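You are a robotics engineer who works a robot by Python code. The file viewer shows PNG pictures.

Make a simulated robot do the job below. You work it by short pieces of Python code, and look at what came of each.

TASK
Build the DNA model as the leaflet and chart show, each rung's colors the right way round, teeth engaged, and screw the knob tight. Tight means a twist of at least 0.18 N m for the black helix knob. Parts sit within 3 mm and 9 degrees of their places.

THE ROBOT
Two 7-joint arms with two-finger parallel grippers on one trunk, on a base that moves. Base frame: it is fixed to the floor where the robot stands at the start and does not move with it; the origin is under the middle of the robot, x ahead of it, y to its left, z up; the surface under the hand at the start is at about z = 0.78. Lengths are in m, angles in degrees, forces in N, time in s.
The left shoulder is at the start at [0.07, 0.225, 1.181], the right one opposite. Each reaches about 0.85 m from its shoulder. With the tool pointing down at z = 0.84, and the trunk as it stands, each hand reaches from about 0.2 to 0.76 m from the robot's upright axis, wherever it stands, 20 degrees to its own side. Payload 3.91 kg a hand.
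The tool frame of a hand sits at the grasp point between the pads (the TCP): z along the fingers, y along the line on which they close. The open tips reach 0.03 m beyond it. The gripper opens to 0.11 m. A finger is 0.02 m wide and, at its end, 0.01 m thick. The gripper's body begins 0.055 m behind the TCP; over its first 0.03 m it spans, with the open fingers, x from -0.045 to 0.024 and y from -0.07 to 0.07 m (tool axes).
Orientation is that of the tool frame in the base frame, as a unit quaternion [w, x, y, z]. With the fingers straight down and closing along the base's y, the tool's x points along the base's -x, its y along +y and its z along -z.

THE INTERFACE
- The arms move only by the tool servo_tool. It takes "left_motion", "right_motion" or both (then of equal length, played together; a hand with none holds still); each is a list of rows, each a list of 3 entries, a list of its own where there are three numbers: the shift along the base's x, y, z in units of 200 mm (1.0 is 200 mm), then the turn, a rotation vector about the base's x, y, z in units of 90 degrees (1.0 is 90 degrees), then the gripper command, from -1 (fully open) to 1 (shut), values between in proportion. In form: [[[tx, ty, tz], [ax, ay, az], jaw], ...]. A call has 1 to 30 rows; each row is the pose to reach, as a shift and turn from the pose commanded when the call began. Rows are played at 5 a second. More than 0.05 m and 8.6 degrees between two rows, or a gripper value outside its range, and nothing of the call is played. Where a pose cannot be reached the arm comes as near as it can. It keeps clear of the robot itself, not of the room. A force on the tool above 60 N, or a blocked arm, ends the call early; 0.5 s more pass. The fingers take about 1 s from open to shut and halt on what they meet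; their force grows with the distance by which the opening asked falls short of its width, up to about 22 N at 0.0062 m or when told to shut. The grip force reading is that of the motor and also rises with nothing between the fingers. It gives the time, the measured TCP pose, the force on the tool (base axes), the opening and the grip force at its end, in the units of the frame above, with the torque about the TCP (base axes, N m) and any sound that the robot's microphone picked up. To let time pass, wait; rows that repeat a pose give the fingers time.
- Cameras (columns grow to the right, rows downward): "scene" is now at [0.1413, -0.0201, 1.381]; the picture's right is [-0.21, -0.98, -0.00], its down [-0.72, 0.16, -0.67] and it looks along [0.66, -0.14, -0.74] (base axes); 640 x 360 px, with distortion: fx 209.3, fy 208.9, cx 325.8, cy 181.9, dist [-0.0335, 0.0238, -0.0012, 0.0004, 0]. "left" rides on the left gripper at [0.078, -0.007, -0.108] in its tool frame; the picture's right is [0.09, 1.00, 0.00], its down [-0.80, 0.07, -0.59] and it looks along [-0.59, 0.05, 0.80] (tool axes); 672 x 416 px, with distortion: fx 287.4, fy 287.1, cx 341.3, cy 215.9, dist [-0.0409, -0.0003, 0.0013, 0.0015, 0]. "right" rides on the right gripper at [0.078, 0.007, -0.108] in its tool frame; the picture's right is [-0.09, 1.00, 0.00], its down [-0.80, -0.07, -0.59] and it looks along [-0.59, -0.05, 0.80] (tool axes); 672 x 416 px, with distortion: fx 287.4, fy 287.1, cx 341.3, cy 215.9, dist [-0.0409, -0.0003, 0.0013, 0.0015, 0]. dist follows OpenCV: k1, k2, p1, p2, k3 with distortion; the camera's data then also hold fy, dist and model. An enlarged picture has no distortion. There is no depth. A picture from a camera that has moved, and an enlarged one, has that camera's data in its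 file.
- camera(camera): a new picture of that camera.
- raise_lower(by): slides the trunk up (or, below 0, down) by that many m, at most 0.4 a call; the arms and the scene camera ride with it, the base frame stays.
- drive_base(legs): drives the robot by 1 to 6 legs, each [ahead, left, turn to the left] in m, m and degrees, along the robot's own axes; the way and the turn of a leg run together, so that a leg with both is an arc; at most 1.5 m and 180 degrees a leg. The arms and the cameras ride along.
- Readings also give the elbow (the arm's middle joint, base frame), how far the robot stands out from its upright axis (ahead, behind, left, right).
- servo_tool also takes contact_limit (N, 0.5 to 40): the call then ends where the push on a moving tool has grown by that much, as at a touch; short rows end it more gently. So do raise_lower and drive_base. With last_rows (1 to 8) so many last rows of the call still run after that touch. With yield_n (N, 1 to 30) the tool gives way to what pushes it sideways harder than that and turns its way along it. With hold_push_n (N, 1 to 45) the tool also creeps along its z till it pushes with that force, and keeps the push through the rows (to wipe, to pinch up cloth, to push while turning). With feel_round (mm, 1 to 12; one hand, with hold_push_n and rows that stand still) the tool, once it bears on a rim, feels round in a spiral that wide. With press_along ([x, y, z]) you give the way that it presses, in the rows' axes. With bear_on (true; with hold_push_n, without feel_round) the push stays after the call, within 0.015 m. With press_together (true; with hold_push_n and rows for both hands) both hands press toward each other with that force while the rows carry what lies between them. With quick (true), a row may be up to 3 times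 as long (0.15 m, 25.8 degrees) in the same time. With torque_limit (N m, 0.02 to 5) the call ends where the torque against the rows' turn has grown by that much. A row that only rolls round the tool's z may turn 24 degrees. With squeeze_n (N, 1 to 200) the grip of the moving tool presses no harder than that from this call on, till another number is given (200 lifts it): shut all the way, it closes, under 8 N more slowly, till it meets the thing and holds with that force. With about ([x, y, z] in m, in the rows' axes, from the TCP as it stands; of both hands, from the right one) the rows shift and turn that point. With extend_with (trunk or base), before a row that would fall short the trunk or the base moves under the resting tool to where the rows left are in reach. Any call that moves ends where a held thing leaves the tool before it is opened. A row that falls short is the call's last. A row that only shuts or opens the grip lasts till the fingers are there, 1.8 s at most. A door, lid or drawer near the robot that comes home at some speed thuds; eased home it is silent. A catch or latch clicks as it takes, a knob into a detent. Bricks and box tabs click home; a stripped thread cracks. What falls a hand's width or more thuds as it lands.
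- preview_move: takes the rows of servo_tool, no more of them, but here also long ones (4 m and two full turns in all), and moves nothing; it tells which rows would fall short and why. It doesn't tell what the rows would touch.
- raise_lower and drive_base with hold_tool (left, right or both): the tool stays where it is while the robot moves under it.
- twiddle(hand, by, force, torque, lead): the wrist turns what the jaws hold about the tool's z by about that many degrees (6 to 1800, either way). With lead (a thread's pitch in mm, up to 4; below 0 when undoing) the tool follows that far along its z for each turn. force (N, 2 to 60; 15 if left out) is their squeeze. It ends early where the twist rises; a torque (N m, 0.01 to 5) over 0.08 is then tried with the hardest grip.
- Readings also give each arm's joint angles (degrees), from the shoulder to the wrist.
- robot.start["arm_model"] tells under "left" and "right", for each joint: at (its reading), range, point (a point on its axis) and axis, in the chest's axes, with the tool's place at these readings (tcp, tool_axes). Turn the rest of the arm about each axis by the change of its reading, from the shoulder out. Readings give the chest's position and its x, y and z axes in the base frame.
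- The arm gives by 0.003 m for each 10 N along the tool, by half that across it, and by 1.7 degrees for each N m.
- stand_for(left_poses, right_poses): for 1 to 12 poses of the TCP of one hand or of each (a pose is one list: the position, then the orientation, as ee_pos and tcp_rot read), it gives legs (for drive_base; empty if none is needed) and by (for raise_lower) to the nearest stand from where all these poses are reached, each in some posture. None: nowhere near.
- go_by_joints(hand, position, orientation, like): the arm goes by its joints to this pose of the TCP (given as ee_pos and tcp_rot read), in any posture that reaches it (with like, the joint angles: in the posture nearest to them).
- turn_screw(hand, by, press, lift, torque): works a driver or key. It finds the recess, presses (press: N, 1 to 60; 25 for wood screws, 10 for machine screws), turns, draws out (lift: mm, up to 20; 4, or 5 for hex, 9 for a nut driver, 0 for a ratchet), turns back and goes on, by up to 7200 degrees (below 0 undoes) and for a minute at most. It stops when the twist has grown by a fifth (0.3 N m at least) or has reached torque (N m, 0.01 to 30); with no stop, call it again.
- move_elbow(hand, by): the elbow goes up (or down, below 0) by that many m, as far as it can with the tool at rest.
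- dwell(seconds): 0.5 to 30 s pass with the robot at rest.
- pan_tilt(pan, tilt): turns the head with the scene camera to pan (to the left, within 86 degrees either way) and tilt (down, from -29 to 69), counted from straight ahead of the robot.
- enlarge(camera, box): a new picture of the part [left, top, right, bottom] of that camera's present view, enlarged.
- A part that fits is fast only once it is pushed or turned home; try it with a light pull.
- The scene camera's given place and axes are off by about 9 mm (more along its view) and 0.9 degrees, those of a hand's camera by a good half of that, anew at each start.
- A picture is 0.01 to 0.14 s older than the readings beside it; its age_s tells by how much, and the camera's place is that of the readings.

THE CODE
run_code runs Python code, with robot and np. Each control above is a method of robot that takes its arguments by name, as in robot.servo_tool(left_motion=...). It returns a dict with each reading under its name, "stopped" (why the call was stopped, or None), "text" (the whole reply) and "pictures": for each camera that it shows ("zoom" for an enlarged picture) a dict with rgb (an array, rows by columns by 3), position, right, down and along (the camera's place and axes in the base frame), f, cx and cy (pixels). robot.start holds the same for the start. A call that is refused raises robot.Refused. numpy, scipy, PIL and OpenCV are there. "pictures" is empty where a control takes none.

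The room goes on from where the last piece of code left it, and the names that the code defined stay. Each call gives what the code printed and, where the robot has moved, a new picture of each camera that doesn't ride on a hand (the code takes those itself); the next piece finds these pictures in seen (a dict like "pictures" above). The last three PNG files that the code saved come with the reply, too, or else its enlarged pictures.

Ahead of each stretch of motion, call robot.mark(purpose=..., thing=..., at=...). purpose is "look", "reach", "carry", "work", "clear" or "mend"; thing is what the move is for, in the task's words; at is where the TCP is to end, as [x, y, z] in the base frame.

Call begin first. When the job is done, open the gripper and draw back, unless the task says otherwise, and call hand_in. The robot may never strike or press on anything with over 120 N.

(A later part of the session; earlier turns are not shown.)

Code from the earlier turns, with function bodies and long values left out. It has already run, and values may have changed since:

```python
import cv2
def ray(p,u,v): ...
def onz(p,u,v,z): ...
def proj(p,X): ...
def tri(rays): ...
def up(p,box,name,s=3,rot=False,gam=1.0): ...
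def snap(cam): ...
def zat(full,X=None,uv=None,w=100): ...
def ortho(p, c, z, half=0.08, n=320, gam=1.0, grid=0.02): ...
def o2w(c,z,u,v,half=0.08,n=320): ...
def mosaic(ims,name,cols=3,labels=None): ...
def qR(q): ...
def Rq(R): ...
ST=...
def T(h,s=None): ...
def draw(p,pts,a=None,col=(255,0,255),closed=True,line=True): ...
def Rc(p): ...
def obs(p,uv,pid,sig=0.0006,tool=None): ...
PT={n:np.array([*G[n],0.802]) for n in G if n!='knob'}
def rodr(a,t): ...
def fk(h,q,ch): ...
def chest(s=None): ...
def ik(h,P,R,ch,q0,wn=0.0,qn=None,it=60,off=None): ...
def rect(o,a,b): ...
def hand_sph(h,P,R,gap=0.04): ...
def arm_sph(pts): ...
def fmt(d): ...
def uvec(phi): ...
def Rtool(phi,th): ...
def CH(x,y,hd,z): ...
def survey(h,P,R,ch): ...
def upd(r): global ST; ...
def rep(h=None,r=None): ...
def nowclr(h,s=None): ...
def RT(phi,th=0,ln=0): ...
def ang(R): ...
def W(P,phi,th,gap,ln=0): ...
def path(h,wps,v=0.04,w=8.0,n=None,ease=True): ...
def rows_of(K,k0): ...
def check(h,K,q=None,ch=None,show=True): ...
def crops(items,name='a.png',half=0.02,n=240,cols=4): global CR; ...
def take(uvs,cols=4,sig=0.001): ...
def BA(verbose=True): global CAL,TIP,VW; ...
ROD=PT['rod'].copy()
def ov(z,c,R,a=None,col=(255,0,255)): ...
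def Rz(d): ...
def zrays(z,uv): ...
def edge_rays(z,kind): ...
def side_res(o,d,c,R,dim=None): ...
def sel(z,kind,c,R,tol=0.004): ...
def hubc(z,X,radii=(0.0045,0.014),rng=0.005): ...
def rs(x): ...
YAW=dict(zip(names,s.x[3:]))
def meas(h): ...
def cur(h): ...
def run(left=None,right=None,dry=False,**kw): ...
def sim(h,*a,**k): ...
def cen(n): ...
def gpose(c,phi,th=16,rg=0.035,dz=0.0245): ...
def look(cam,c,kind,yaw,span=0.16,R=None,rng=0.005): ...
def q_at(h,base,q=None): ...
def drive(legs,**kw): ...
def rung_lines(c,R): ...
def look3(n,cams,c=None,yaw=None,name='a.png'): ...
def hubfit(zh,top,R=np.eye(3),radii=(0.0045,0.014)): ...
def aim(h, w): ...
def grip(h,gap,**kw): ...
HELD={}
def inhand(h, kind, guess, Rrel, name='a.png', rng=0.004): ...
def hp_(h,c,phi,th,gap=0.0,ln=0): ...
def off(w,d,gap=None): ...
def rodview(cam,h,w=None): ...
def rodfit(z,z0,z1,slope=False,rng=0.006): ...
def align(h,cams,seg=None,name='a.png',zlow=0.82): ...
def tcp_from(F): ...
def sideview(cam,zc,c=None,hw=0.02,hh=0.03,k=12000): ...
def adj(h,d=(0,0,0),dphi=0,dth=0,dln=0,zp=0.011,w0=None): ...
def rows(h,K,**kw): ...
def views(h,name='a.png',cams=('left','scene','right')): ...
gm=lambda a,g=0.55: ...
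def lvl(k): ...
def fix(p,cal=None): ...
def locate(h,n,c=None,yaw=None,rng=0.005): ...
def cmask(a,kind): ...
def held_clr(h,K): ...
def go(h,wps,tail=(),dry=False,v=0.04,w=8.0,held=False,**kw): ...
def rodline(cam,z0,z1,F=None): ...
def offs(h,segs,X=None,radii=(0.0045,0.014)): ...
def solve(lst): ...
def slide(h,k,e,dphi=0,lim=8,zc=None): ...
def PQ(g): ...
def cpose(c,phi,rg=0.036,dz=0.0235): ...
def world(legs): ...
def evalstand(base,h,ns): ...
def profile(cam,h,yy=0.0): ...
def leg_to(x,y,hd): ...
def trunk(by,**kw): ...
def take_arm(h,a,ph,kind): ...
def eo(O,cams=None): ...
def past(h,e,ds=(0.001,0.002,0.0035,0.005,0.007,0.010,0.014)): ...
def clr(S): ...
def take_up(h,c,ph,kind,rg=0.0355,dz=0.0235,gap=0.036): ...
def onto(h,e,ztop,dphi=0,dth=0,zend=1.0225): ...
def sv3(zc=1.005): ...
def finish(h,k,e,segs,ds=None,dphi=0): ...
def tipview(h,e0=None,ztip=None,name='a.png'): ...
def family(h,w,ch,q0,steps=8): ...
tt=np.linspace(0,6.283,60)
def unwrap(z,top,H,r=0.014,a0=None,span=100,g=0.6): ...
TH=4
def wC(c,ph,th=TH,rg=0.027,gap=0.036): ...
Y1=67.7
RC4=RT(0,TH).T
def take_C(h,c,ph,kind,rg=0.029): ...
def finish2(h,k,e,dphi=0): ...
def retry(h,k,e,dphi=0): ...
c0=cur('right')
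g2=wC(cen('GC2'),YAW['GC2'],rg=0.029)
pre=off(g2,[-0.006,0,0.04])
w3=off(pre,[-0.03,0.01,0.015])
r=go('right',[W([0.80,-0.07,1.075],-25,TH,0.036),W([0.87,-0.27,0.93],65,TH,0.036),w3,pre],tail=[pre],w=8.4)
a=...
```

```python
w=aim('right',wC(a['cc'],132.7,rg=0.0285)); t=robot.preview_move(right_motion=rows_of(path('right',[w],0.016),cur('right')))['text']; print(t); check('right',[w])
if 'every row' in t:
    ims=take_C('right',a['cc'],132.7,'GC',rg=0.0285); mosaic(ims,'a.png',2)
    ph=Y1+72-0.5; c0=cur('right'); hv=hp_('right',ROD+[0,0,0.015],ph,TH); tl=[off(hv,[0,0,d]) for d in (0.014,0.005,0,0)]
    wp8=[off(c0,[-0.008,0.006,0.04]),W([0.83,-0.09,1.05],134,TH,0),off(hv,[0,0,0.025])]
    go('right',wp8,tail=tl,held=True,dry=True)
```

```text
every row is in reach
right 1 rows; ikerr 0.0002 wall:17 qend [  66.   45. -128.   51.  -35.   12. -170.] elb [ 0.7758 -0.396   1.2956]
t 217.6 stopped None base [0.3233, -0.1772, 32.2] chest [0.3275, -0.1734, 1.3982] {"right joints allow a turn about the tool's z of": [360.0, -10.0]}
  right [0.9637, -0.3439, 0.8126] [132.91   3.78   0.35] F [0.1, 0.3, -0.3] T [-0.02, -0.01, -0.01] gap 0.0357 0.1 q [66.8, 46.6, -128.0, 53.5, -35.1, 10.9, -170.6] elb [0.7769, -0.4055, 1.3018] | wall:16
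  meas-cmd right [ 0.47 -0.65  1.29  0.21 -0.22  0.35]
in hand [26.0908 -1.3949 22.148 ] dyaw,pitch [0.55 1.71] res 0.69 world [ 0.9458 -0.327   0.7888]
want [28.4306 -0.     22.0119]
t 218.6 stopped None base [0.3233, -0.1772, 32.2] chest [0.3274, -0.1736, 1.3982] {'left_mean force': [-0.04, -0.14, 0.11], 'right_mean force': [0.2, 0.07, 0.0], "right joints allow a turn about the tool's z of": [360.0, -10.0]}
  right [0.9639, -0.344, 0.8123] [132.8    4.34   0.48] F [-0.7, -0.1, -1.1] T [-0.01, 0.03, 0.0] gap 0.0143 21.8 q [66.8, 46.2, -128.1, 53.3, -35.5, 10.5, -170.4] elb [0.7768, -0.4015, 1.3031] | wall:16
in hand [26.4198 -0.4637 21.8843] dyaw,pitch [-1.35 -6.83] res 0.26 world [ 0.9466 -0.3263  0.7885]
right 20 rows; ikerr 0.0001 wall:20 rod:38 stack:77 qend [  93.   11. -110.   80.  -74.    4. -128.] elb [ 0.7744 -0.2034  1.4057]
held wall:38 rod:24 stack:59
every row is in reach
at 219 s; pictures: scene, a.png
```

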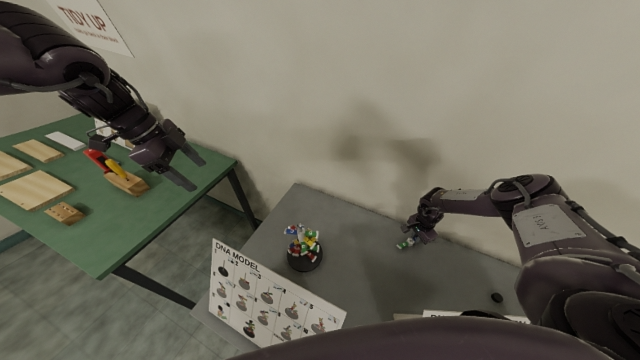

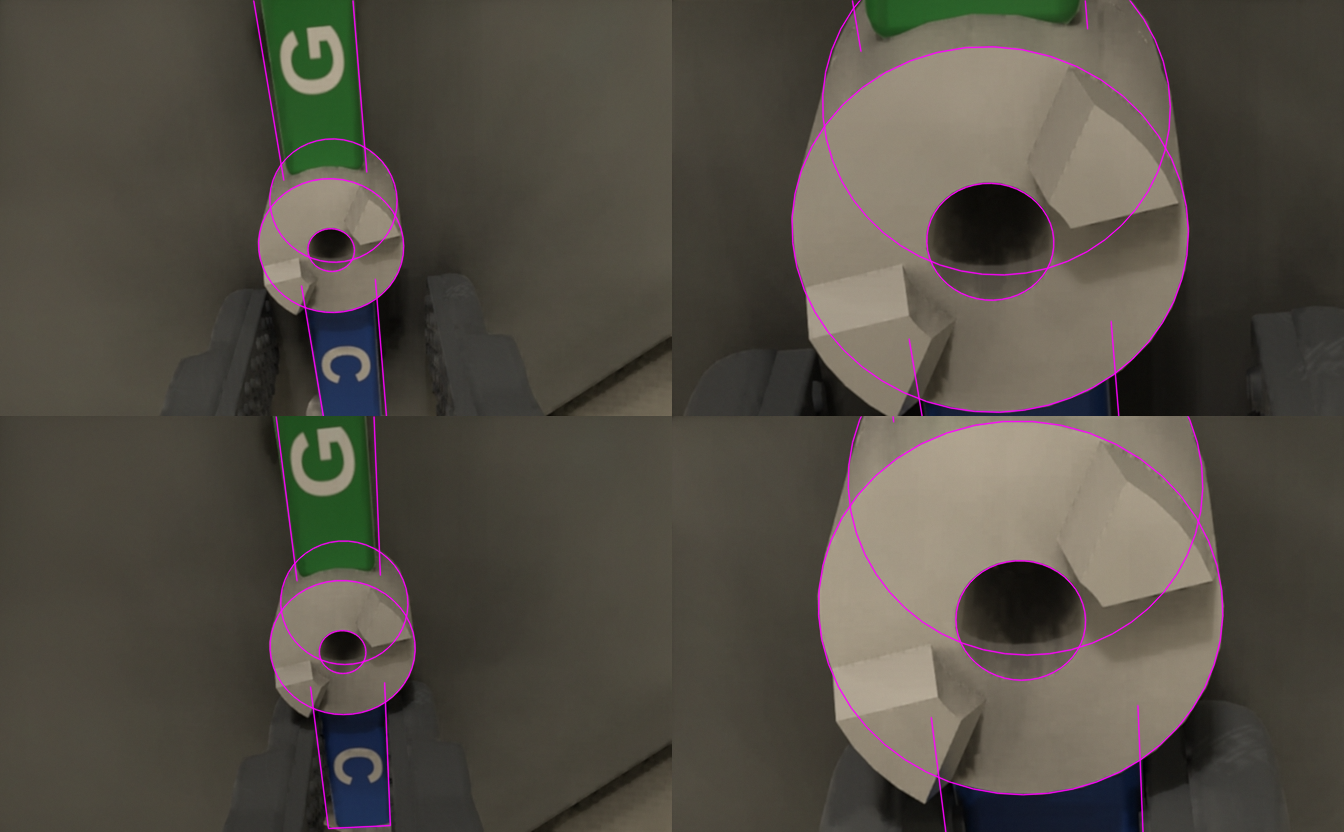

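```python
robot.mark(purpose='carry',thing='rung 8 (C-G) onto the rod',at=hp_('right',lvl(8),ph,TH)[:3].tolist())
ph=Y1+72+0.7; hv=hp_('right',ROD+[0,0,0.015],ph,TH); tl=[off(hv,[0,0,d]) for d in (0.014,0.005,0,0)]; wp8[-1]=off(hv,[0,0,0.025])
print(rodline('scene',0.978,0.997),rodline('left',0.975,0.997))
r=go('right',wp8,tail=tl)
i1=inhand('right','GC',HELD['right']['c'],RC4,None); HELD['right']['R']=RC4
e=align('right',['left','scene'],seg={'left':(0.975,0.995),'scene':(0.978,0.99)})
O=offs('right',{'left':(0.975,0.995),'scene':(0.978,0.99)})
mosaic([sideview('left',1.01,hh=0.035)[0],sideview('scene',1.01,hh=0.035)[0]],'c.png',2)
```

```text
(array([-0.5313,  0.8472,  0.    ]), array([-0.1393, -8.9886,  3.9941]), np.float64(0.9874999999999999), np.float64(0.05076104008973026)) (array([ 0.9132,  0.4075, -0.    ]), array([ 0.5993, -0.26  ,  3.995 ]), np.float64(0.9860000000000001), np.float64(0.03157083594060772))
right 20 rows; ikerr 0.0001 wall:20 rod:38 stack:77 qend [  93.   11. -110.   80.  -74.    4. -129.] elb [ 0.7743 -0.2032  1.4062]
every row is in reach
t 223.5 stopped None base [0.3233, -0.1772, 32.2] chest [0.3268, -0.1725, 1.3948] {"right joints allow a turn about the tool's z of": [300.0, -60.0]}
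  right [0.7682, 0.0542, 1.0523] [140.43   3.93   0.42] F [0.0, -0.3, -1.2] T [0.02, -0.04, 0.04] gap 0.0143 21.7 q [98.5, 9.8, -116.7, 83.3, -69.1, 9.0, -125.1] elb [0.7717, -0.2018, 1.4285] | rod:38 stack:79
  meas-cmd [ 0.08 -1.58  1.02  0.03 -0.07  0.42]
in hand [26.4613 -0.43   22.002 ] dyaw,pitch [ 0.89 -0.74] res 0.34 world [0.7486 0.0696 1.0285]
left n [0.91 0.4 ] rod 1.25 width 8.0 hub-rod -1.25
scene n [-0.52  0.85] rod -0.1 width 8.0 hub-rod 0.23
offset mm [-1.1676 -0.4499] resid [-0.  0.] tri top [0.7486 0.0712 1.0393] model [0.7487 0.0696 1.0395]
rung yaw 140.16 camera-side arm rises 1.14 res 0.35
left n [0.91 0.4 ] rod [1.24 0.8  4.01] res 0.03 offset plumb -1.26, by line -1.30
scene n [-0.52  0.85] rod [ -0.15 -16.41   3.98] res 0.025 offset plumb 0.24, by line 1.16
at 224 s; pictures: scene, a.png, c.png
```

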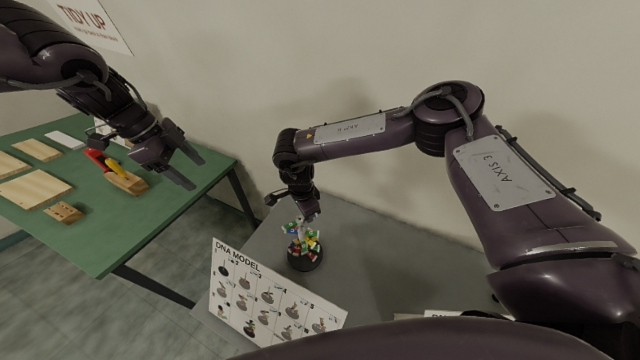

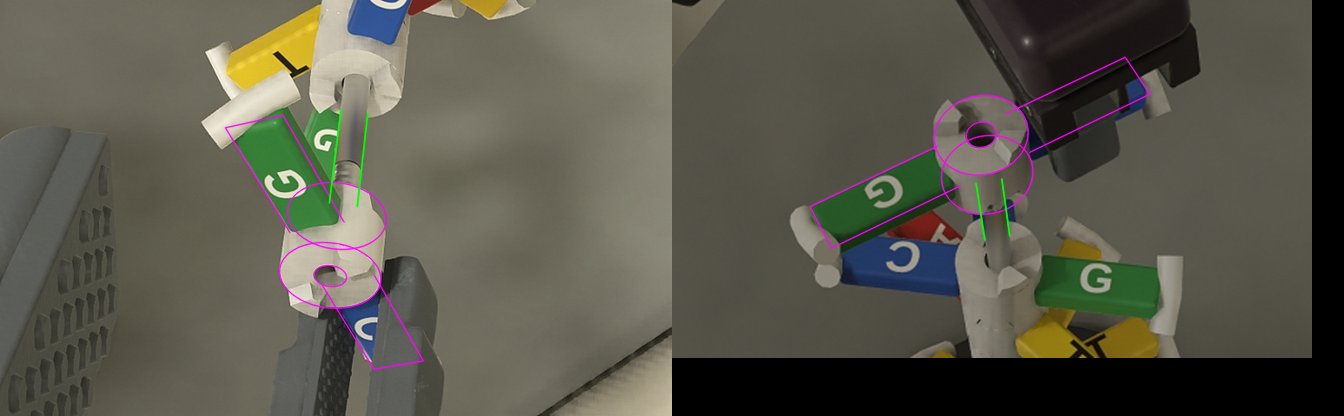

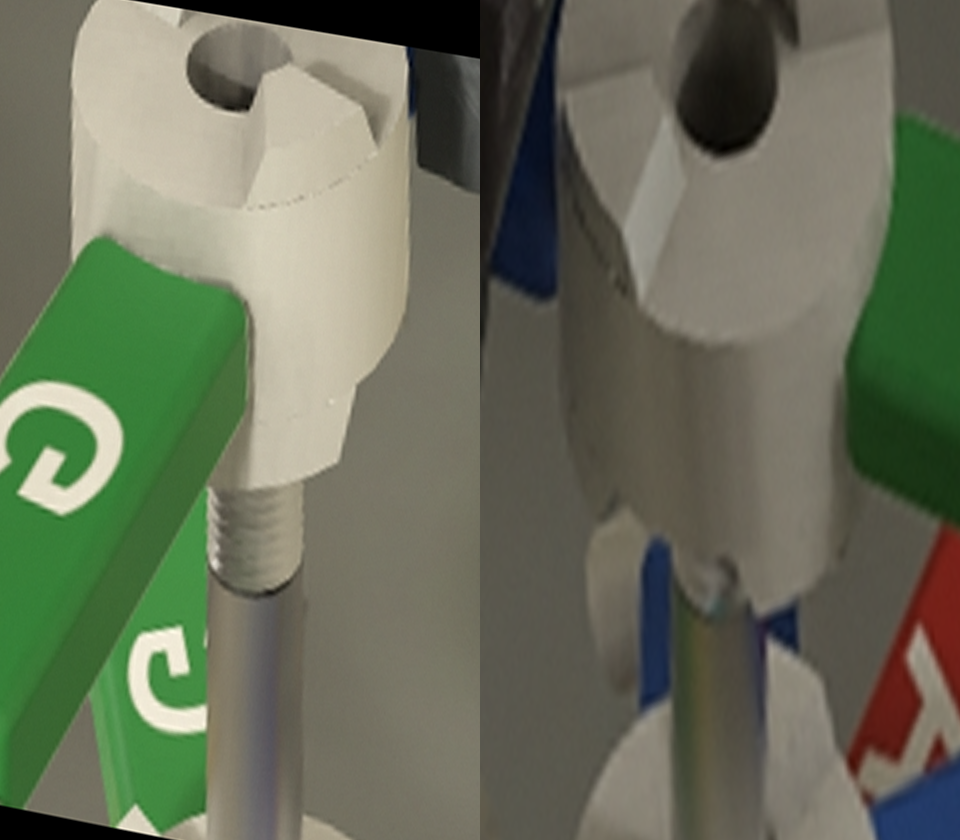

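```python
nS=O['scene'][0]; nL=O['left'][0]
e=solve([(nS,0.45),(nL,-1.25)])
r=onto('right',e*0.72,1.0393,dphi=-0.4)
O=offs('right',{'left':(0.973,0.984)})
mosaic([sideview('left',0.999,hh=0.033)[0],sideview('scene',0.999,hh=0.033)[0]],'c.png',2)
e=tipview('right')
```

```text
e [-1.2576 -0.2464]
t 225.2 stopped None base [0.3233, -0.1772, 32.2] chest [0.3271, -0.1725, 1.3948] {"right joints allow a turn about the tool's z of": [300.0, -60.0]}
  right [0.7679, 0.055, 1.0365] [139.85   4.07   0.46] F [0.4, 0.5, -0.5] T [-0.02, -0.08, -0.01] gap 0.0143 22.5 q [96.7, 9.1, -117.6, 81.9, -67.9, 8.0, -125.1] elb [0.7691, -0.198, 1.419] | rod:26 stack:63
left n [0.92 0.4 ] rod [ 1.25 14.29  4.01] res 0.018 offset plumb -0.70, by line -1.34
in hand [26.4785 -0.4177 21.9648] dyaw,pitch [ 0.87 -0.16] res 0.14 world [0.7485 0.0706 1.0127]
hub-tip [ 1.6667 -1.5833] top z 1.0237137460320942
at 225 s; pictures: scene, c.png, a.png
```

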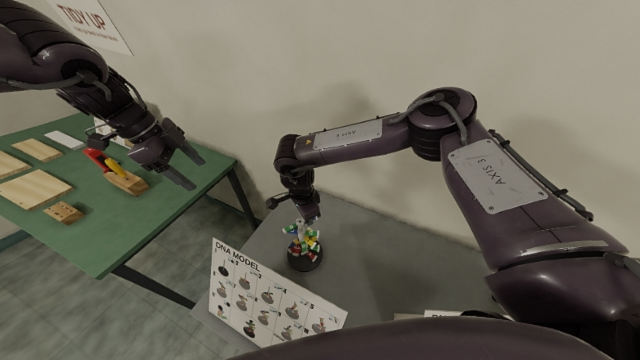

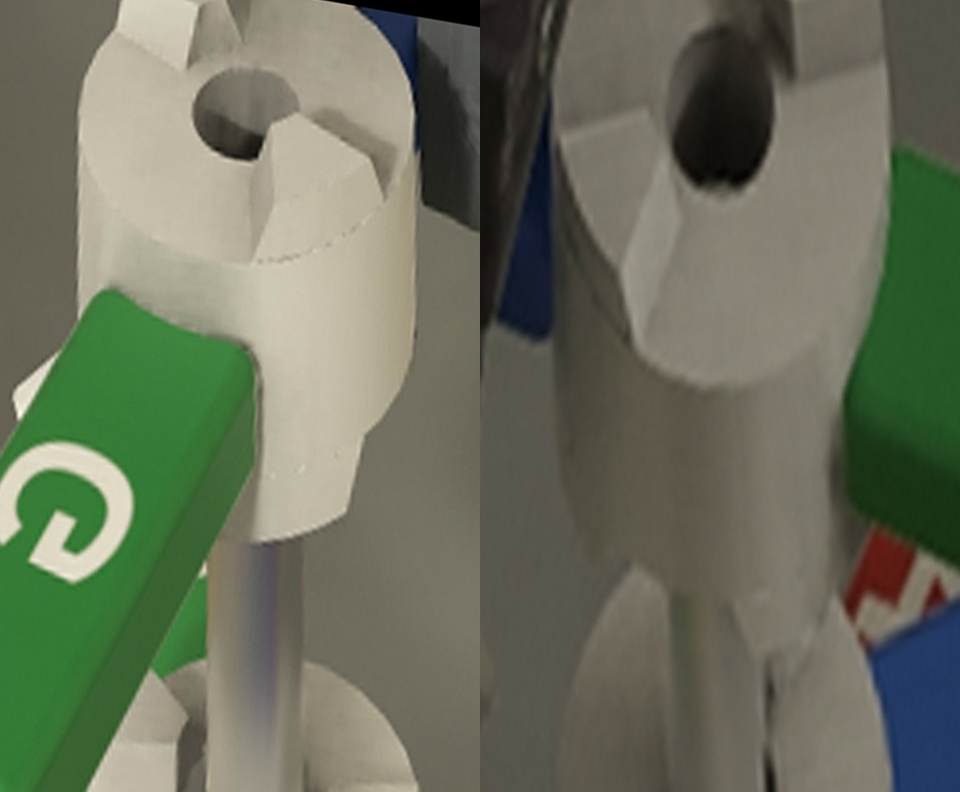

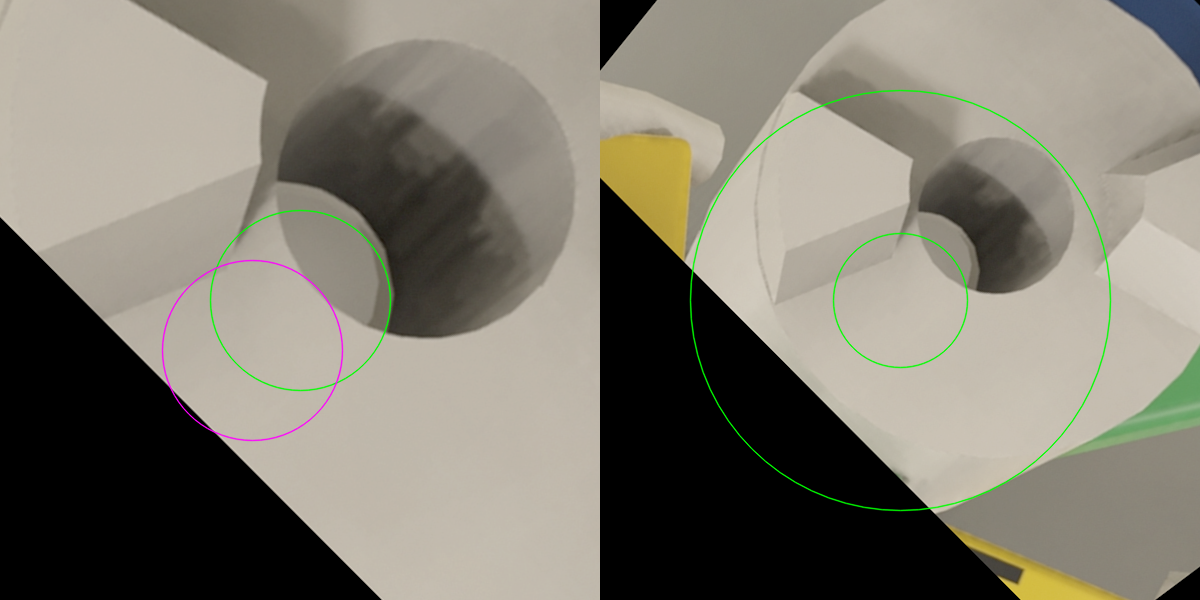

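```python
r=finish2('right',8,[-0.00055,-0.00006,0])
```

```text
t 227.1 stopped stopped in row 7 (right hand): the force on the tool changed by as much as was asked; the commanded pose now lies on the row's line, as far along as the tool got base [0.3233, -0.1772, 32.2] chest [0.3271, -0.1724, 1.3947] {"right joints allow a turn about the tool's z of": [300.0, -60.0], 'stopped in row 7 (right hand)': "the force on the tool changed by as much as was asked; the commanded pose now lies on the row's line, as far along as the tool got"}
  right [0.7676, 0.0552, 1.0304] [139.85   3.97   0.5 ] F [1.2, -0.8, -0.7] T [0.02, -0.03, -0.03] gap 0.0143 21.7 q [95.9, 8.7, -118.1, 81.1, -67.4, 7.6, -125.3] elb [0.7676, -0.1942, 1.4156] | rod:21 stack:57
at 227 s; pictures: scene, a.png
```

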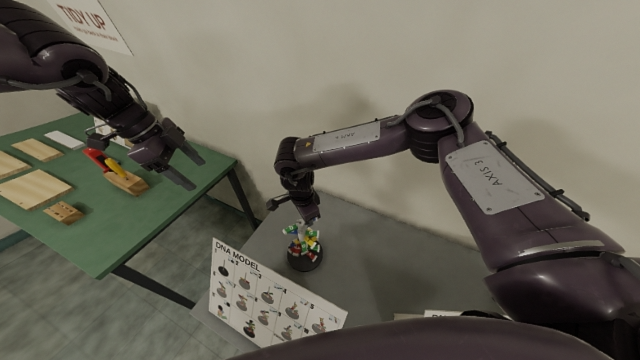

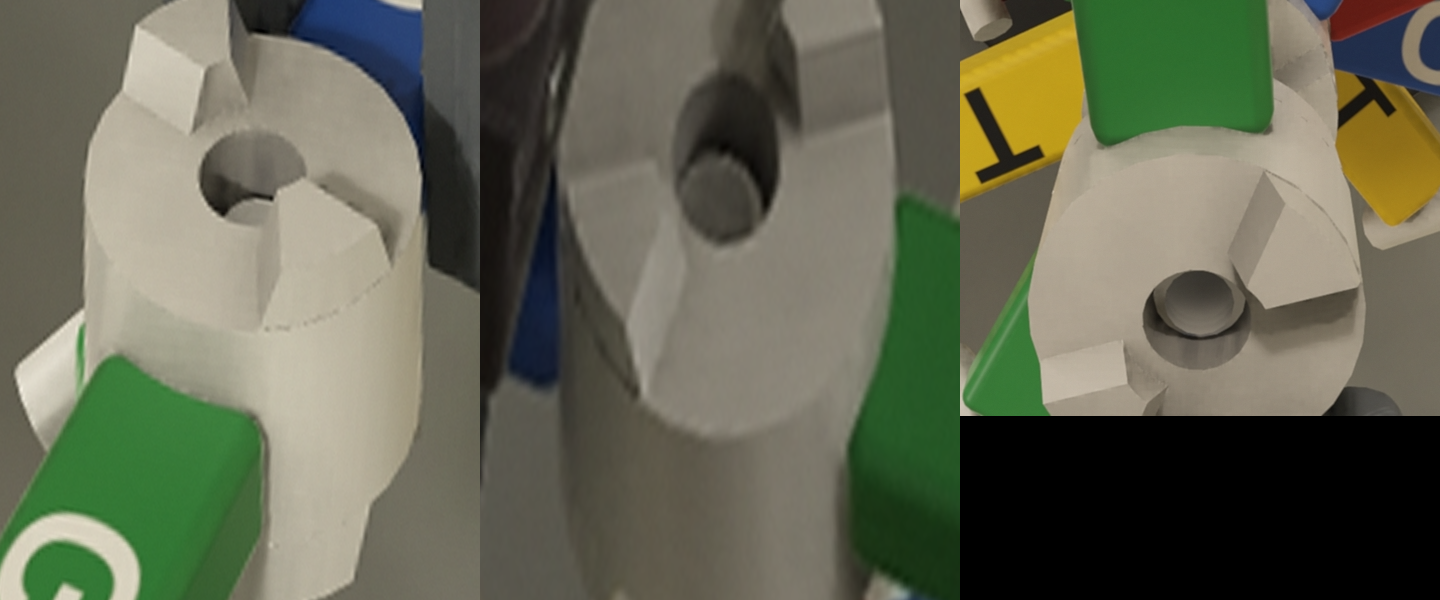

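```python
e=solve([(nS,0.65),(nL,-0.17)])
r=retry('right',8,e)
```

```text
e [-0.411   0.5102]
t 228.7 stopped stopped in row 5 (right hand): the force on the tool changed by as much as was asked; the commanded pose now lies on the row's line, as far along as the tool got base [0.3233, -0.1772, 32.2] chest [0.3269, -0.1722, 1.3947] {"right joints allow a turn about the tool's z of": [300.0, -60.0], 'stopped in row 5 (right hand)': "the force on the tool changed by as much as was asked; the commanded pose now lies on the row's line, as far along as the tool got"}
  right [0.7678, 0.0544, 1.0301] [139.85   4.     0.61] F [0.1, 0.3, -0.9] T [0.01, -0.03, 0.02] gap 0.0143 21.6 q [95.9, 8.9, -118.1, 81.3, -67.3, 7.6, -125.3] elb [0.7698, -0.1988, 1.4154] | rod:21 stack:56
at 229 s; pictures: scene, a.png
```

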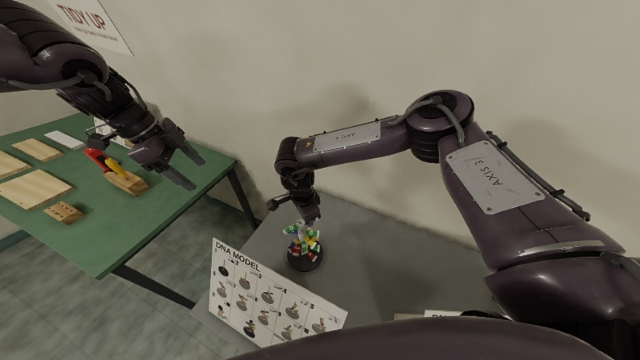

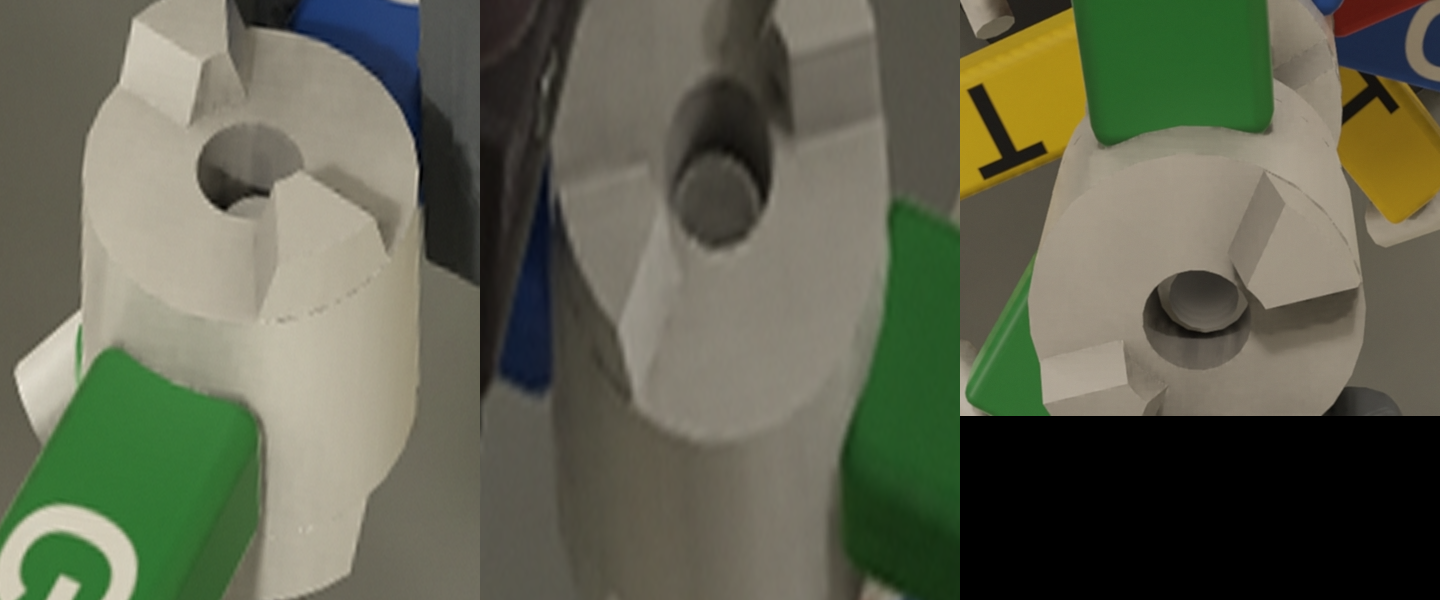

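```python
def edges(cam,zc,spec,hh=0.03):
    a,ss,zs,n=sideview(cam,zc,hh=hh,k=16000); g=np.linalg.norm(np.gradient(cv2.GaussianBlur(a.astype(np.float32),(0,0),sigmaX=2,sigmaY=8),axis=1),axis=2)
    for zz,s0 in spec:
        row=g[np.argmin(abs(zs-zz))]*(abs(ss-s0*1e-3)<0.0012); print(cam,zz,s0,'->',round(ss[np.argmax(row)]*1e3,2),round(float(row.max()),1))
    return a
a=edges('left',0.995,[(1.014,-13),(1.007,-13),(1.011,15),(1.004,15),(0.999,15),(0.975,-2.8),(0.975,5.2)])
b=edges('scene',0.995,[(1.015,-14),(1.005,-14),(0.997,-14),(1.017,14),(1.012,14)])
mosaic([a,b],'a.png',2)
```

```text
left 1.014 -13 -> -13.59 0.3
left 1.007 -13 -> -13.59 0.3
left 1.011 15 -> 14.84 7.4
left 1.004 15 -> 14.84 7.4
left 0.999 15 -> 14.84 7.4
left 0.975 -2.8 -> -3.22 19.2
left 0.975 5.2 -> 6.09 1.3
scene 1.015 -14 -> -12.84 10.4
scene 1.005 -14 -> -12.84 10.4
scene 0.997 -14 -> -12.84 10.4
scene 1.017 14 -> 13.28 4.6
scene 1.012 14 -> 13.28 4.6
at 229 s; pictures: a.png
```

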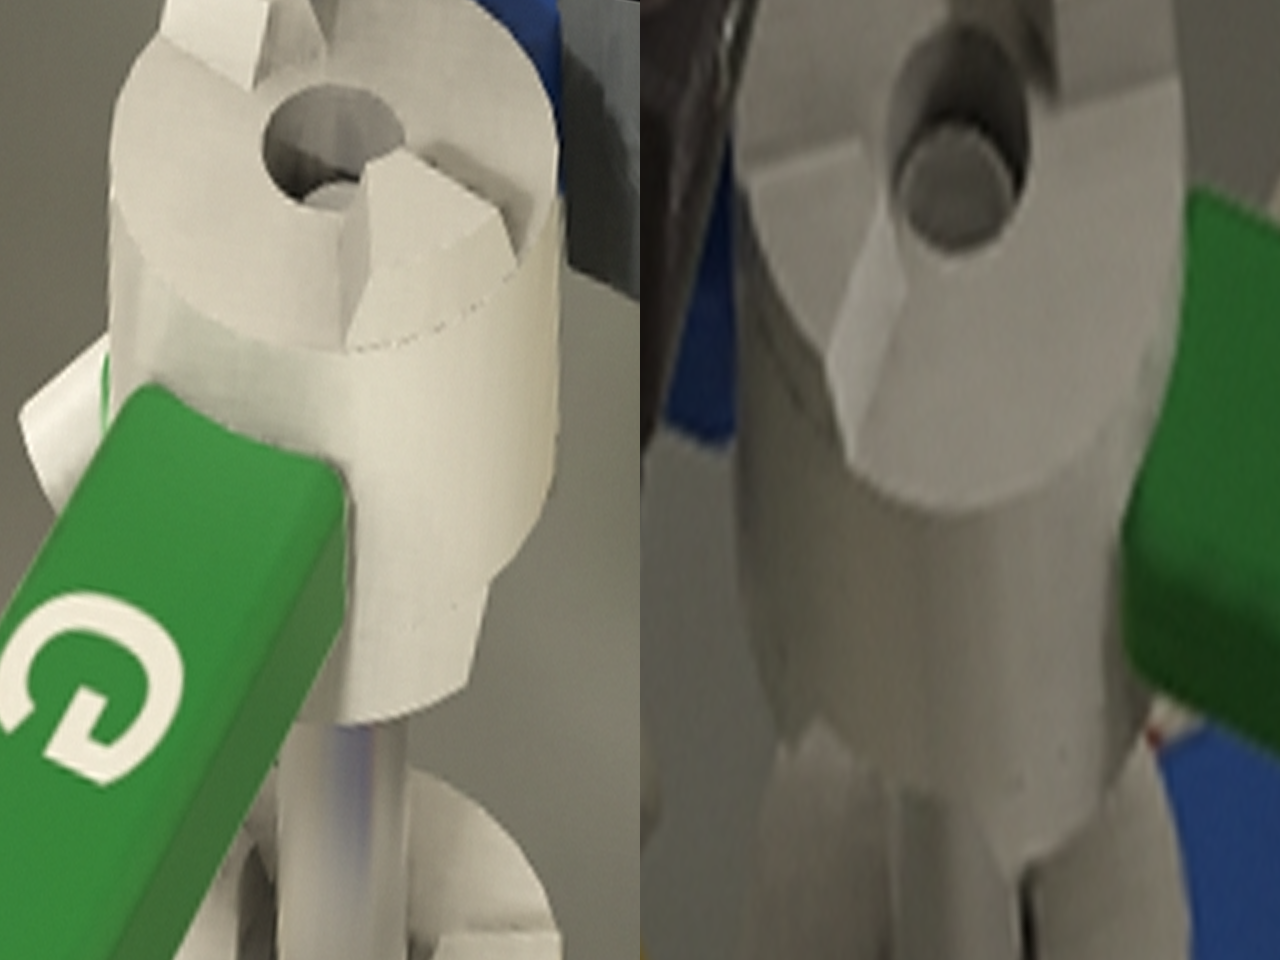

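```python
e=solve([(nS,0.25),(nL,-0.58)])
r=retry('right',8,e)
```

```text
e [-0.6003 -0.0763]
t 230.4 stopped None base [0.3232, -0.1772, 32.2] chest [0.3266, -0.1723, 1.3948] {"right joints allow a turn about the tool's z of": [310.0, -60.0]}
  right [0.77, 0.0553, 1.0184] [140.06   3.86   0.55] F [-0.6, 1.2, 0.7] T [-0.01, 0.03, 0.0] gap 0.0143 21.8 q [94.8, 8.6, -118.7, 80.2, -66.4, 7.1, -125.9] elb [0.7685, -0.1957, 1.408] | rod:16 stack:45
t 231.4 stopped None base [0.3232, -0.1772, 32.2] chest [0.3258, -0.1717, 1.3943] {"right joints allow a turn about the tool's z of": [310.0, -60.0]}
  right [0.7697, 0.0546, 1.0043] [140.07   3.97   0.51] F [-2.6, -0.2, 0.1] T [0.03, 0.03, 0.01] gap 0.0143 21.2 q [93.1, 7.9, -119.6, 78.5, -65.1, 6.5, -126.6] elb [0.7676, -0.1907, 1.3988] | rod:15 stack:31
t 233.1 stopped stopped in row 6 (right hand): the force on the tool changed by as much as was asked; the commanded pose now lies on the row's line, as far along as the tool got base [0.3233, -0.1772, 32.2] chest [0.3259, -0.1722, 1.3944] {"right joints allow a turn about the tool's z of": [310.0, -60.0], 'stopped in row 6 (right hand)': "the force on the tool changed by as much as was asked; the commanded pose now lies on the row's line, as far along as the tool got"}
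  right [0.7699, 0.055, 1.0] [139.96   4.07   0.47] F [-0.2, -0.7, -0.4] T [0.0, -0.01, 0.03] gap 0.0143 21.9 q [92.6, 7.5, -119.9, 78.1, -64.9, 6.2, -126.5] elb [0.7648, -0.1916, 1.3978] | rod:14 stack:27
hub centre [0.7505 0.0705 0.9762] want [0.7487 0.0712 0.9768]
at 233 s; pictures: scene, a.png
```

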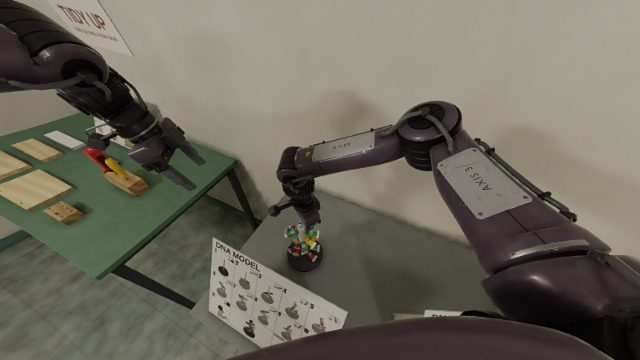

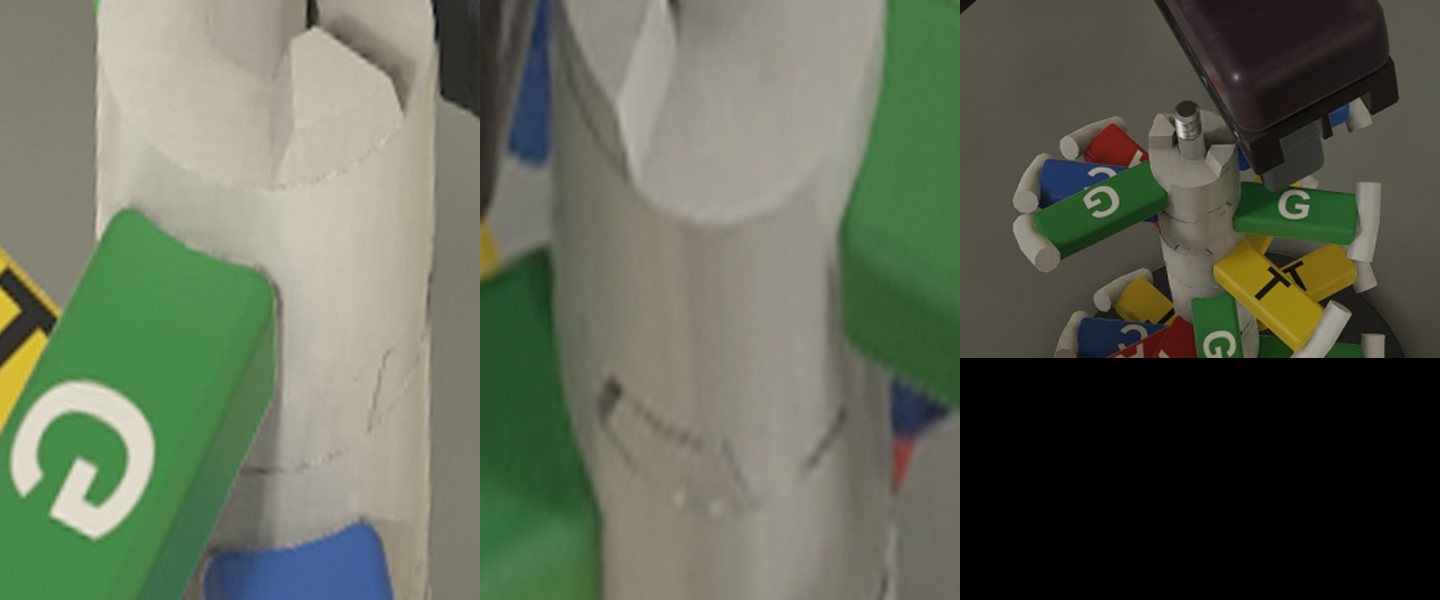

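```python
STACK=8
SP=PT['spacer'].copy(); print(SP)
for ph in (94,-11):
    w=W(SP+[0,0,0.0195],ph,0,0.046); print(ph,'hand',fmt(clr(hand_sph('right',w[:3],RT(ph)))))
    for base in [(0.318,-0.175,32.2,1.394),(0.318,-0.175,32.2,1.44)]:
        print(base); family('right',w,CH(*base),[20,45,-120,115,10,-70,-60-ph],6)
```

```text
[ 0.4039 -0.3175  0.7911]
94 hand chart:55
(0.318, -0.175, 32.2, 1.394)
    [  37.   34. -147.  112.    7.  -63. -114.] [ 0.71 -0.39  1.18] chart:41 cribs:74
    [  34.   38. -144.  112.   10.  -62. -121.] [ 0.7  -0.41  1.18] chart:47 cribs:74
    [  29.   41. -139.  112.   14.  -62. -130.] [ 0.69 -0.44  1.18] chart:55 cribs:78
    [  24.   45. -134.  111.   18.  -61. -138.] [ 0.68 -0.46  1.19] chart:64
    [  18.   47. -128.  111.   21.  -60. -145.] [ 0.66 -0.48  1.19] chart:75
    [  12.   49. -121.  111.   23.  -59. -152.] [ 0.65 -0.49  1.19] 
    [   6.   51. -114.  111.   25.  -58. -158.] [ 0.63 -0.51  1.19] 
    [  -1.   52. -107.  111.   27.  -57. -164.] [ 0.61 -0.53  1.2 ] 
    [  -8.   53.  -99.  111.   28.  -56. -170.] [ 0.6  -0.54  1.2 ] 
    [ -11.   53.  -96.  111.   28.  -56. -172.] [ 0.59 -0.54  1.2 ] 
(0.318, -0.175, 32.2, 1.44)
    [  35.   29. -147.  101.    2.  -58. -106.] [ 0.69 -0.37  1.21] chart:57
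    [  33.   31. -145.  101.    4.  -57. -110.] [ 0.69 -0.38  1.21] chart:59
    [  29.   35. -140.  101.    7.  -57. -119.] [ 0.68 -0.41  1.21] chart:66
    [  24.   38. -134.  101.   10.  -57. -127.] [ 0.67 -0.43  1.21] chart:74
    [  19.   41. -128.  101.   13.  -56. -135.] [ 0.66 -0.45  1.21] 
    [  14.   44. -122.  101.   15.  -55. -142.] [ 0.64 -0.47  1.22] 
    [   8.   46. -115.  101.   17.  -54. -149.] [ 0.63 -0.49  1.22] 
    [   1.   47. -107.  101.   19.  -53. -155.] [ 0.61 -0.5   1.22] 
    [  -5.   48. -100.  101.   20.  -52. -162.] [ 0.59 -0.52  1.23] 
    [ -12.   48.  -92.  101.   22.  -51. -168.] [ 0.58 -0.53  1.23] 
    [ -17.   47.  -86.  101.   22.  -50. -172.] [ 0.56 -0.54  1.23] 
-11 hand chart:41
(0.318, -0.175, 32.2, 1.394)
    [  37.   34. -147.  112.    6.  -63.   -9.] [ 0.71 -0.39  1.18] chart:41 cribs:74
    [  34.   38. -144.  112.   10.  -62.  -16.] [ 0.7  -0.41  1.18] chart:47 cribs:74
    [  29.   41. -139.  112.   14.  -62.  -25.] [ 0.69 -0.44  1.18] chart:55 cribs:78
    [  24.   45. -134.  111.   18.  -61.  -33.] [ 0.68 -0.46  1.19] chart:64
    [  18.   47. -128.  111.   21.  -60.  -40.] [ 0.66 -0.48  1.19] chart:75
    [  12.   49. -121.  111.   23.  -59.  -47.] [ 0.65 -0.5   1.19] 
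    [   6.   51. -114.  111.   25.  -58.  -53.] [ 0.63 -0.51  1.19] 
    [  -1.   52. -107.  111.   27.  -57.  -59.] [ 0.61 -0.53  1.2 ] 
    [ -8.  52. -99. 111.  28. -56. -65.] [ 0.6  -0.54  1.2 ] 
    [-16.  52. -91. 111.  29. -55. -71.] [ 0.58 -0.55  1.2 ] 
    [-23.  52. -83. 111.  30. -54. -76.] [ 0.56 -0.56  1.21] 
(0.318, -0.175, 32.2, 1.44)
    [  35.   29. -147.  101.    2.  -58.   -1.] [ 0.69 -0.37  1.21] chart:57
    [  33.   31. -145.  101.    4.  -57.   -5.] [ 0.69 -0.38  1.21] chart:59
    [  29.   35. -140.  101.    7.  -57.  -14.] [ 0.68 -0.41  1.21] chart:66
    [  24.   38. -134.  101.   10.  -57.  -22.] [ 0.67 -0.43  1.21] chart:74
    [  19.   41. -128.  101.   13.  -56.  -30.] [ 0.66 -0.45  1.21] 
    [  14.   44. -122.  101.   15.  -55.  -37.] [ 0.64 -0.47  1.22] 
    [   8.   46. -115.  101.   17.  -54.  -44.] [ 0.63 -0.49  1.22] 
    [   1.   47. -107.  101.   19.  -53.  -50.] [ 0.61 -0.5   1.22] 
    [  -5.   48. -100.  101.   20.  -52.  -57.] [ 0.59 -0.52  1.23] 
    [-12.  48. -92. 101.  22. -51. -63.] [ 0.58 -0.53  1.23] 
    [-19.  47. -84. 101.  22. -50. -69.] [ 0.56 -0.54  1.23] 
    [-25.  46. -76. 101.  23. -49. -74.] [ 0.53 -0.55  1.24]
at 233 s; pictures: none, as the robot has not moved
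```

```python
def check2(h,K,j3=-126,q=None,every=2):
    q=np.array(ST[h+'_joint angles'] if q is None else q); ch=chest(); D={}
    for i,k in enumerate(K):
        R=RT(*k[3:6]); q,e=ik(h,k[:3],R,ch,q)
        for _ in range(6):
            if q[2]>j3 or q[4]<-80 or abs(q[6])>168: break
            p,_,pts,axs=fk(h,q,ch); nv=np.linalg.svd(np.concatenate([np.cross(axs,p-pts).T,0.3*axs.T]))[2][-1]; q,e=ik(h,k[:3],R,ch,q+2.5*nv*np.sign(nv[2]))
        pts=fk(h,q,ch)[2]; d=clr(np.r_[arm_sph(pts),hand_sph(h,k[:3],R,k[6])]); D={n:min(d[n],D.get(n,9)) for n in d}
        if every and i%every==0: print('  ',k[:4].round(3),q.round(),round(e,3),fmt(d))
    print('min',fmt(D)); return q
c0=cur('right'); up1=off(c0,[0.002,-0.002,0.055],0.04); phs=94; gs=W(SP+[0,0,0.0195],phs,0,0.046); pre=off(gs,[0,0,0.04])
wps=[up1,W([0.70,-0.11,1.04],125,2,0.046),W([0.60,-0.226,0.96],120,0,0.046),W([0.50,-0.262,0.885],108,0,0.046),pre]
K=path('right',wps,0.028); check('right',K); q=check2('right',K); check2('right',[gs],q=q); go('right',wps,v=0.028,dry=True)
```

```text
right 25 rows; ikerr 0.0001 leaflet:7 chart:37 rod:17 stack:21 qend [  37.   42. -147.  120.   18.  -66. -129.] elb [ 0.7063 -0.4241  1.199 ]
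   [  0.771   0.055   1.014 139.958] [  94.    8. -119.   78.  -66.    7. -127.] 0.0 rod:15 stack:19
   [  0.767   0.039   1.054 138.678] [  98.   12. -117.   86.  -69.    8. -124.] 0.0 rod:45 stack:60
   [  0.747  -0.012   1.051 133.473] [  99.   22. -116.   99.  -69.    3. -115.] 0.0 rod:64 stack:63
   [  0.724  -0.063   1.046 128.647] [  99.   30. -117.  112.  -69.   -2. -107.] 0.0 
   [  0.699  -0.112   1.04  124.893] [  98.   38. -119.  122.  -68.   -7. -102.] 0.0 
   [  0.67   -0.156   1.022 123.159] [  96.   44. -123.  130.  -66.  -15. -100.] 0.0 leaflet:73
   [  0.639  -0.193   0.994 122.   ] [  88.   50. -125.  134.  -63.  -25. -102.] 0.0 leaflet:59 chart:68
   [  0.604  -0.223   0.963 120.283] [  77.   54. -125.  135.  -59.  -36. -106.] 0.0 leaflet:20 chart:42
   [  0.564  -0.241   0.93  116.403] [  65.   54. -124.  133.  -53.  -47. -107.] 0.0 leaflet:9 chart:37
   [  0.521  -0.254   0.897 110.781] [  53.   52. -125.  129.  -41.  -55. -110.] 0.0 leaflet:28 chart:47
   [  0.475  -0.274   0.873 104.573] [  39.   54. -125.  126.  -19.  -62. -126.] 0.0 leaflet:56 chart:50
   [ 0.429 -0.301  0.857 97.875] [  24.   54. -127.  122.   16.  -64. -149.] 0.0 chart:58
   [ 0.404 -0.318  0.851 94.   ] [  14.   53. -125.  119.   33.  -62. -161.] 0.0 chart:69
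min leaflet:7 chart:37 rod:15 stack:19
   [ 0.404 -0.318  0.811 94.   ] [  11.   51. -119.  111.   24.  -59. -154.] 0.0 chart:53
min chart:53
right 25 rows; ikerr 0.0001 leaflet:7 chart:37 rod:17 stack:21 qend [  37.   42. -147.  120.   18.  -66. -129.] elb [ 0.7063 -0.4241  1.199 ]
every row is in reach
at 233 s; pictures: scene
```

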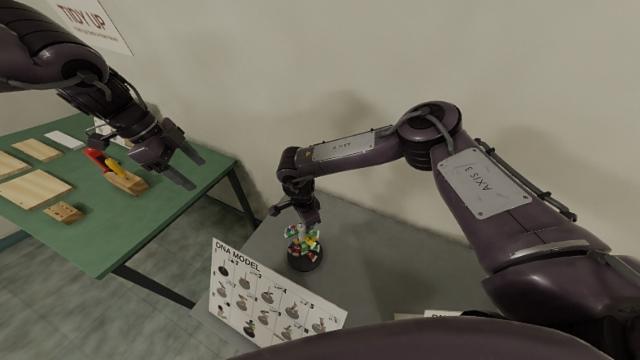

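```python
phs=-5; gs=W(SP+[0,0,0.0195],phs,0,0.046); pre=off(gs,[0,0,0.04])
wps=[up1,W([0.71,-0.12,1.04],40,2,0.046),W([0.60,-0.222,0.965],10,0,0.046),W([0.50,-0.248,0.89],5,0,0.046),pre]
K=path('right',wps,0.03,8.4); check('right',K); q=check2('right',K,every=3); check2('right',[gs],q=q); go('right',wps,v=0.03,w=8.4,dry=True)
```

```text
right 30 rows; ikerr 0.0002 leaflet:32 chart:24 rod:17 stack:22 qend [  37.   41. -147.  120.   18.  -66.  -30.] elb [ 0.7065 -0.4238  1.199 ]
   [  0.771   0.055   1.015 139.958] [  94.    8. -119.   78.  -66.    8. -127.] 0.0 rod:15 stack:20
   [  0.767   0.031   1.054 126.74 ] [  97.   14. -115.   87.  -71.    7. -113.] 0.0 rod:51 stack:58
   [  0.755  -0.007   1.052 102.129] [  95.   22. -111.   95.  -73.    3.  -88.] 0.0 rod:77 stack:65
   [ 0.742 -0.047  1.048 77.52 ] [  93.   30. -109.  104.  -75.   -1.  -63.] 0.0 
   [ 0.724 -0.091  1.044 52.912] [  90.   39. -108.  114.  -75.   -5.  -37.] 0.0 
   [ 0.688 -0.151  1.028 29.286] [  86.   50. -109.  127.  -74.  -14.  -13.] 0.0 
   [ 0.631 -0.204  0.987 14.262] [  77.   56. -116.  135.  -67.  -30.    2.] 0.0 leaflet:42 chart:40
   [ 0.565 -0.232  0.937  7.887] [  65.   52. -123.  134.  -57.  -46.    6.] 0.0 leaflet:35 chart:25
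   [ 0.495 -0.25   0.887  4.65 ] [  49.   47. -125.  127.  -41.  -59.   -2.] 0.0 leaflet:56 chart:40
   [ 0.427 -0.296  0.857 -2.067] [  32.   50. -134.  122.    9.  -65.  -38.] 0.0 chart:42
min leaflet:32 chart:24 rod:15 stack:20
   [ 0.404 -0.318  0.811 -5.   ] [  14.   50. -123.  111.   22.  -59.  -52.] 0.0 chart:38
min chart:38
right 30 rows; ikerr 0.0002 leaflet:32 chart:24 rod:17 stack:22 qend [  37.   41. -147.  120.   18.  -66.  -30.] elb [ 0.7065 -0.4238  1.199 ]
every row is in reach
at 233 s; pictures: scene
```

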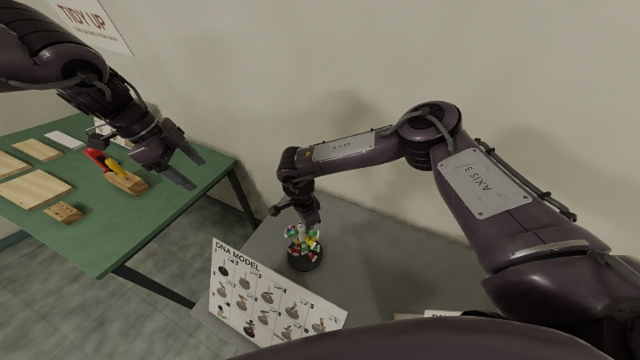

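```python
robot.mark(purpose='clear',thing='rung 8',at=up1[:3].tolist())
grip('right',0.036)
wps=[up1,W([0.71,-0.12,1.045],40,2,0.046),W([0.60,-0.218,0.985],12,0,0.046),W([0.50,-0.245,0.90],6,0,0.046),pre]
robot.mark(purpose='reach',thing='the orange spacer',at=gs[:3].tolist())
r=go('right',wps,v=0.031,w=8.4)
def ring(cam,X,radii=(0.0045,0.014),span=0.075):
    F=snap(cam); z=fix(zat(F,uv=proj(fix(F),X)[0],w=int(np.clip(F['f']*span/np.linalg.norm(X-F['position']),50,300)))); t0=hubc(z,X,radii,rng=0.006); t=hubfit(z,t0,radii=radii); im=z['rgb'].copy()
    for r_ in radii: draw(z,t+np.c_[r_*np.cos(tt),r_*np.sin(tt),0*tt],im)
    print(cam,t0,t); return z,0.5*(t+t0),im
z,t,im=ring('right',SP)
b=look('scene',lvl(8),'GC',Y1+72); b2=look('left',lvl(8),'GC',Y1+72)
mosaic([im,snap('right')['rgb'],b['im'],b2['im']],'a.png',2)
top8=lvl(8)+[0,0,0.011]
mosaic([unwrap(z,t,0.014),unwrap(b2['zh'],b2['c']+[0,0,0.016],0.014,g=1.3),unwrap(b['zh'],b['c']+[0,0,0.016],0.014,g=1)],'b.png',1)
```

```text
t 233.8 stopped None base [0.3233, -0.1772, 32.2] chest [0.3259, -0.172, 1.3945] {'left_mean force': [-0.42, -0.05, 0.26], 'right_mean force': [-0.42, -0.42, -0.09], "right joints allow a turn about the tool's z of": [310.0, -60.0]}
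  right [0.7702, 0.0559, 1.0005] [139.96   4.07   0.47] F [0.5, 0.5, 0.4] T [-0.03, 0.01, 0.0] gap 0.036 0.1 q [92.7, 7.4, -119.8, 77.9, -65.0, 6.3, -126.5] elb [0.7638, -0.1889, 1.4002] | rod:20 stack:13
right 29 rows; ikerr 0.0002 leaflet:28 chart:28 rod:21 stack:26 qend [  37.   42. -147.  120.   18.  -66.  -30.] elb [ 0.7064 -0.4239  1.1991]
every row is in reach
t 240.7 stopped None base [0.3233, -0.1772, 32.2] chest [0.3235, -0.1743, 1.3947] {"right joints allow a turn about the tool's z of": [290.0, -140.0]}
  right [0.4031, -0.3175, 0.851] [-4.93  0.34 -0.01] F [-0.4, 0.4, 0.0] T [0.02, 0.01, -0.01] gap 0.0461 0.1 q [35.8, 41.6, -146.7, 119.8, 18.6, -66.3, -31.3] elb [0.7055, -0.4232, 1.1979] | chart:58
  meas-cmd [-0.78  0.01  0.39  0.07  0.34 -0.01]
right [ 0.401  -0.3154  0.7911] [ 0.4017 -0.3156  0.7929]
scene centre [0.7488 0.0717 0.9768] yaw 140.01 armdz 0.07 res 0.14 287
left centre [0.7488 0.0738 0.9768] yaw 140.2 armdz -0.09 res 0.28 195
at 241 s; pictures: scene, a.png, b.png
```

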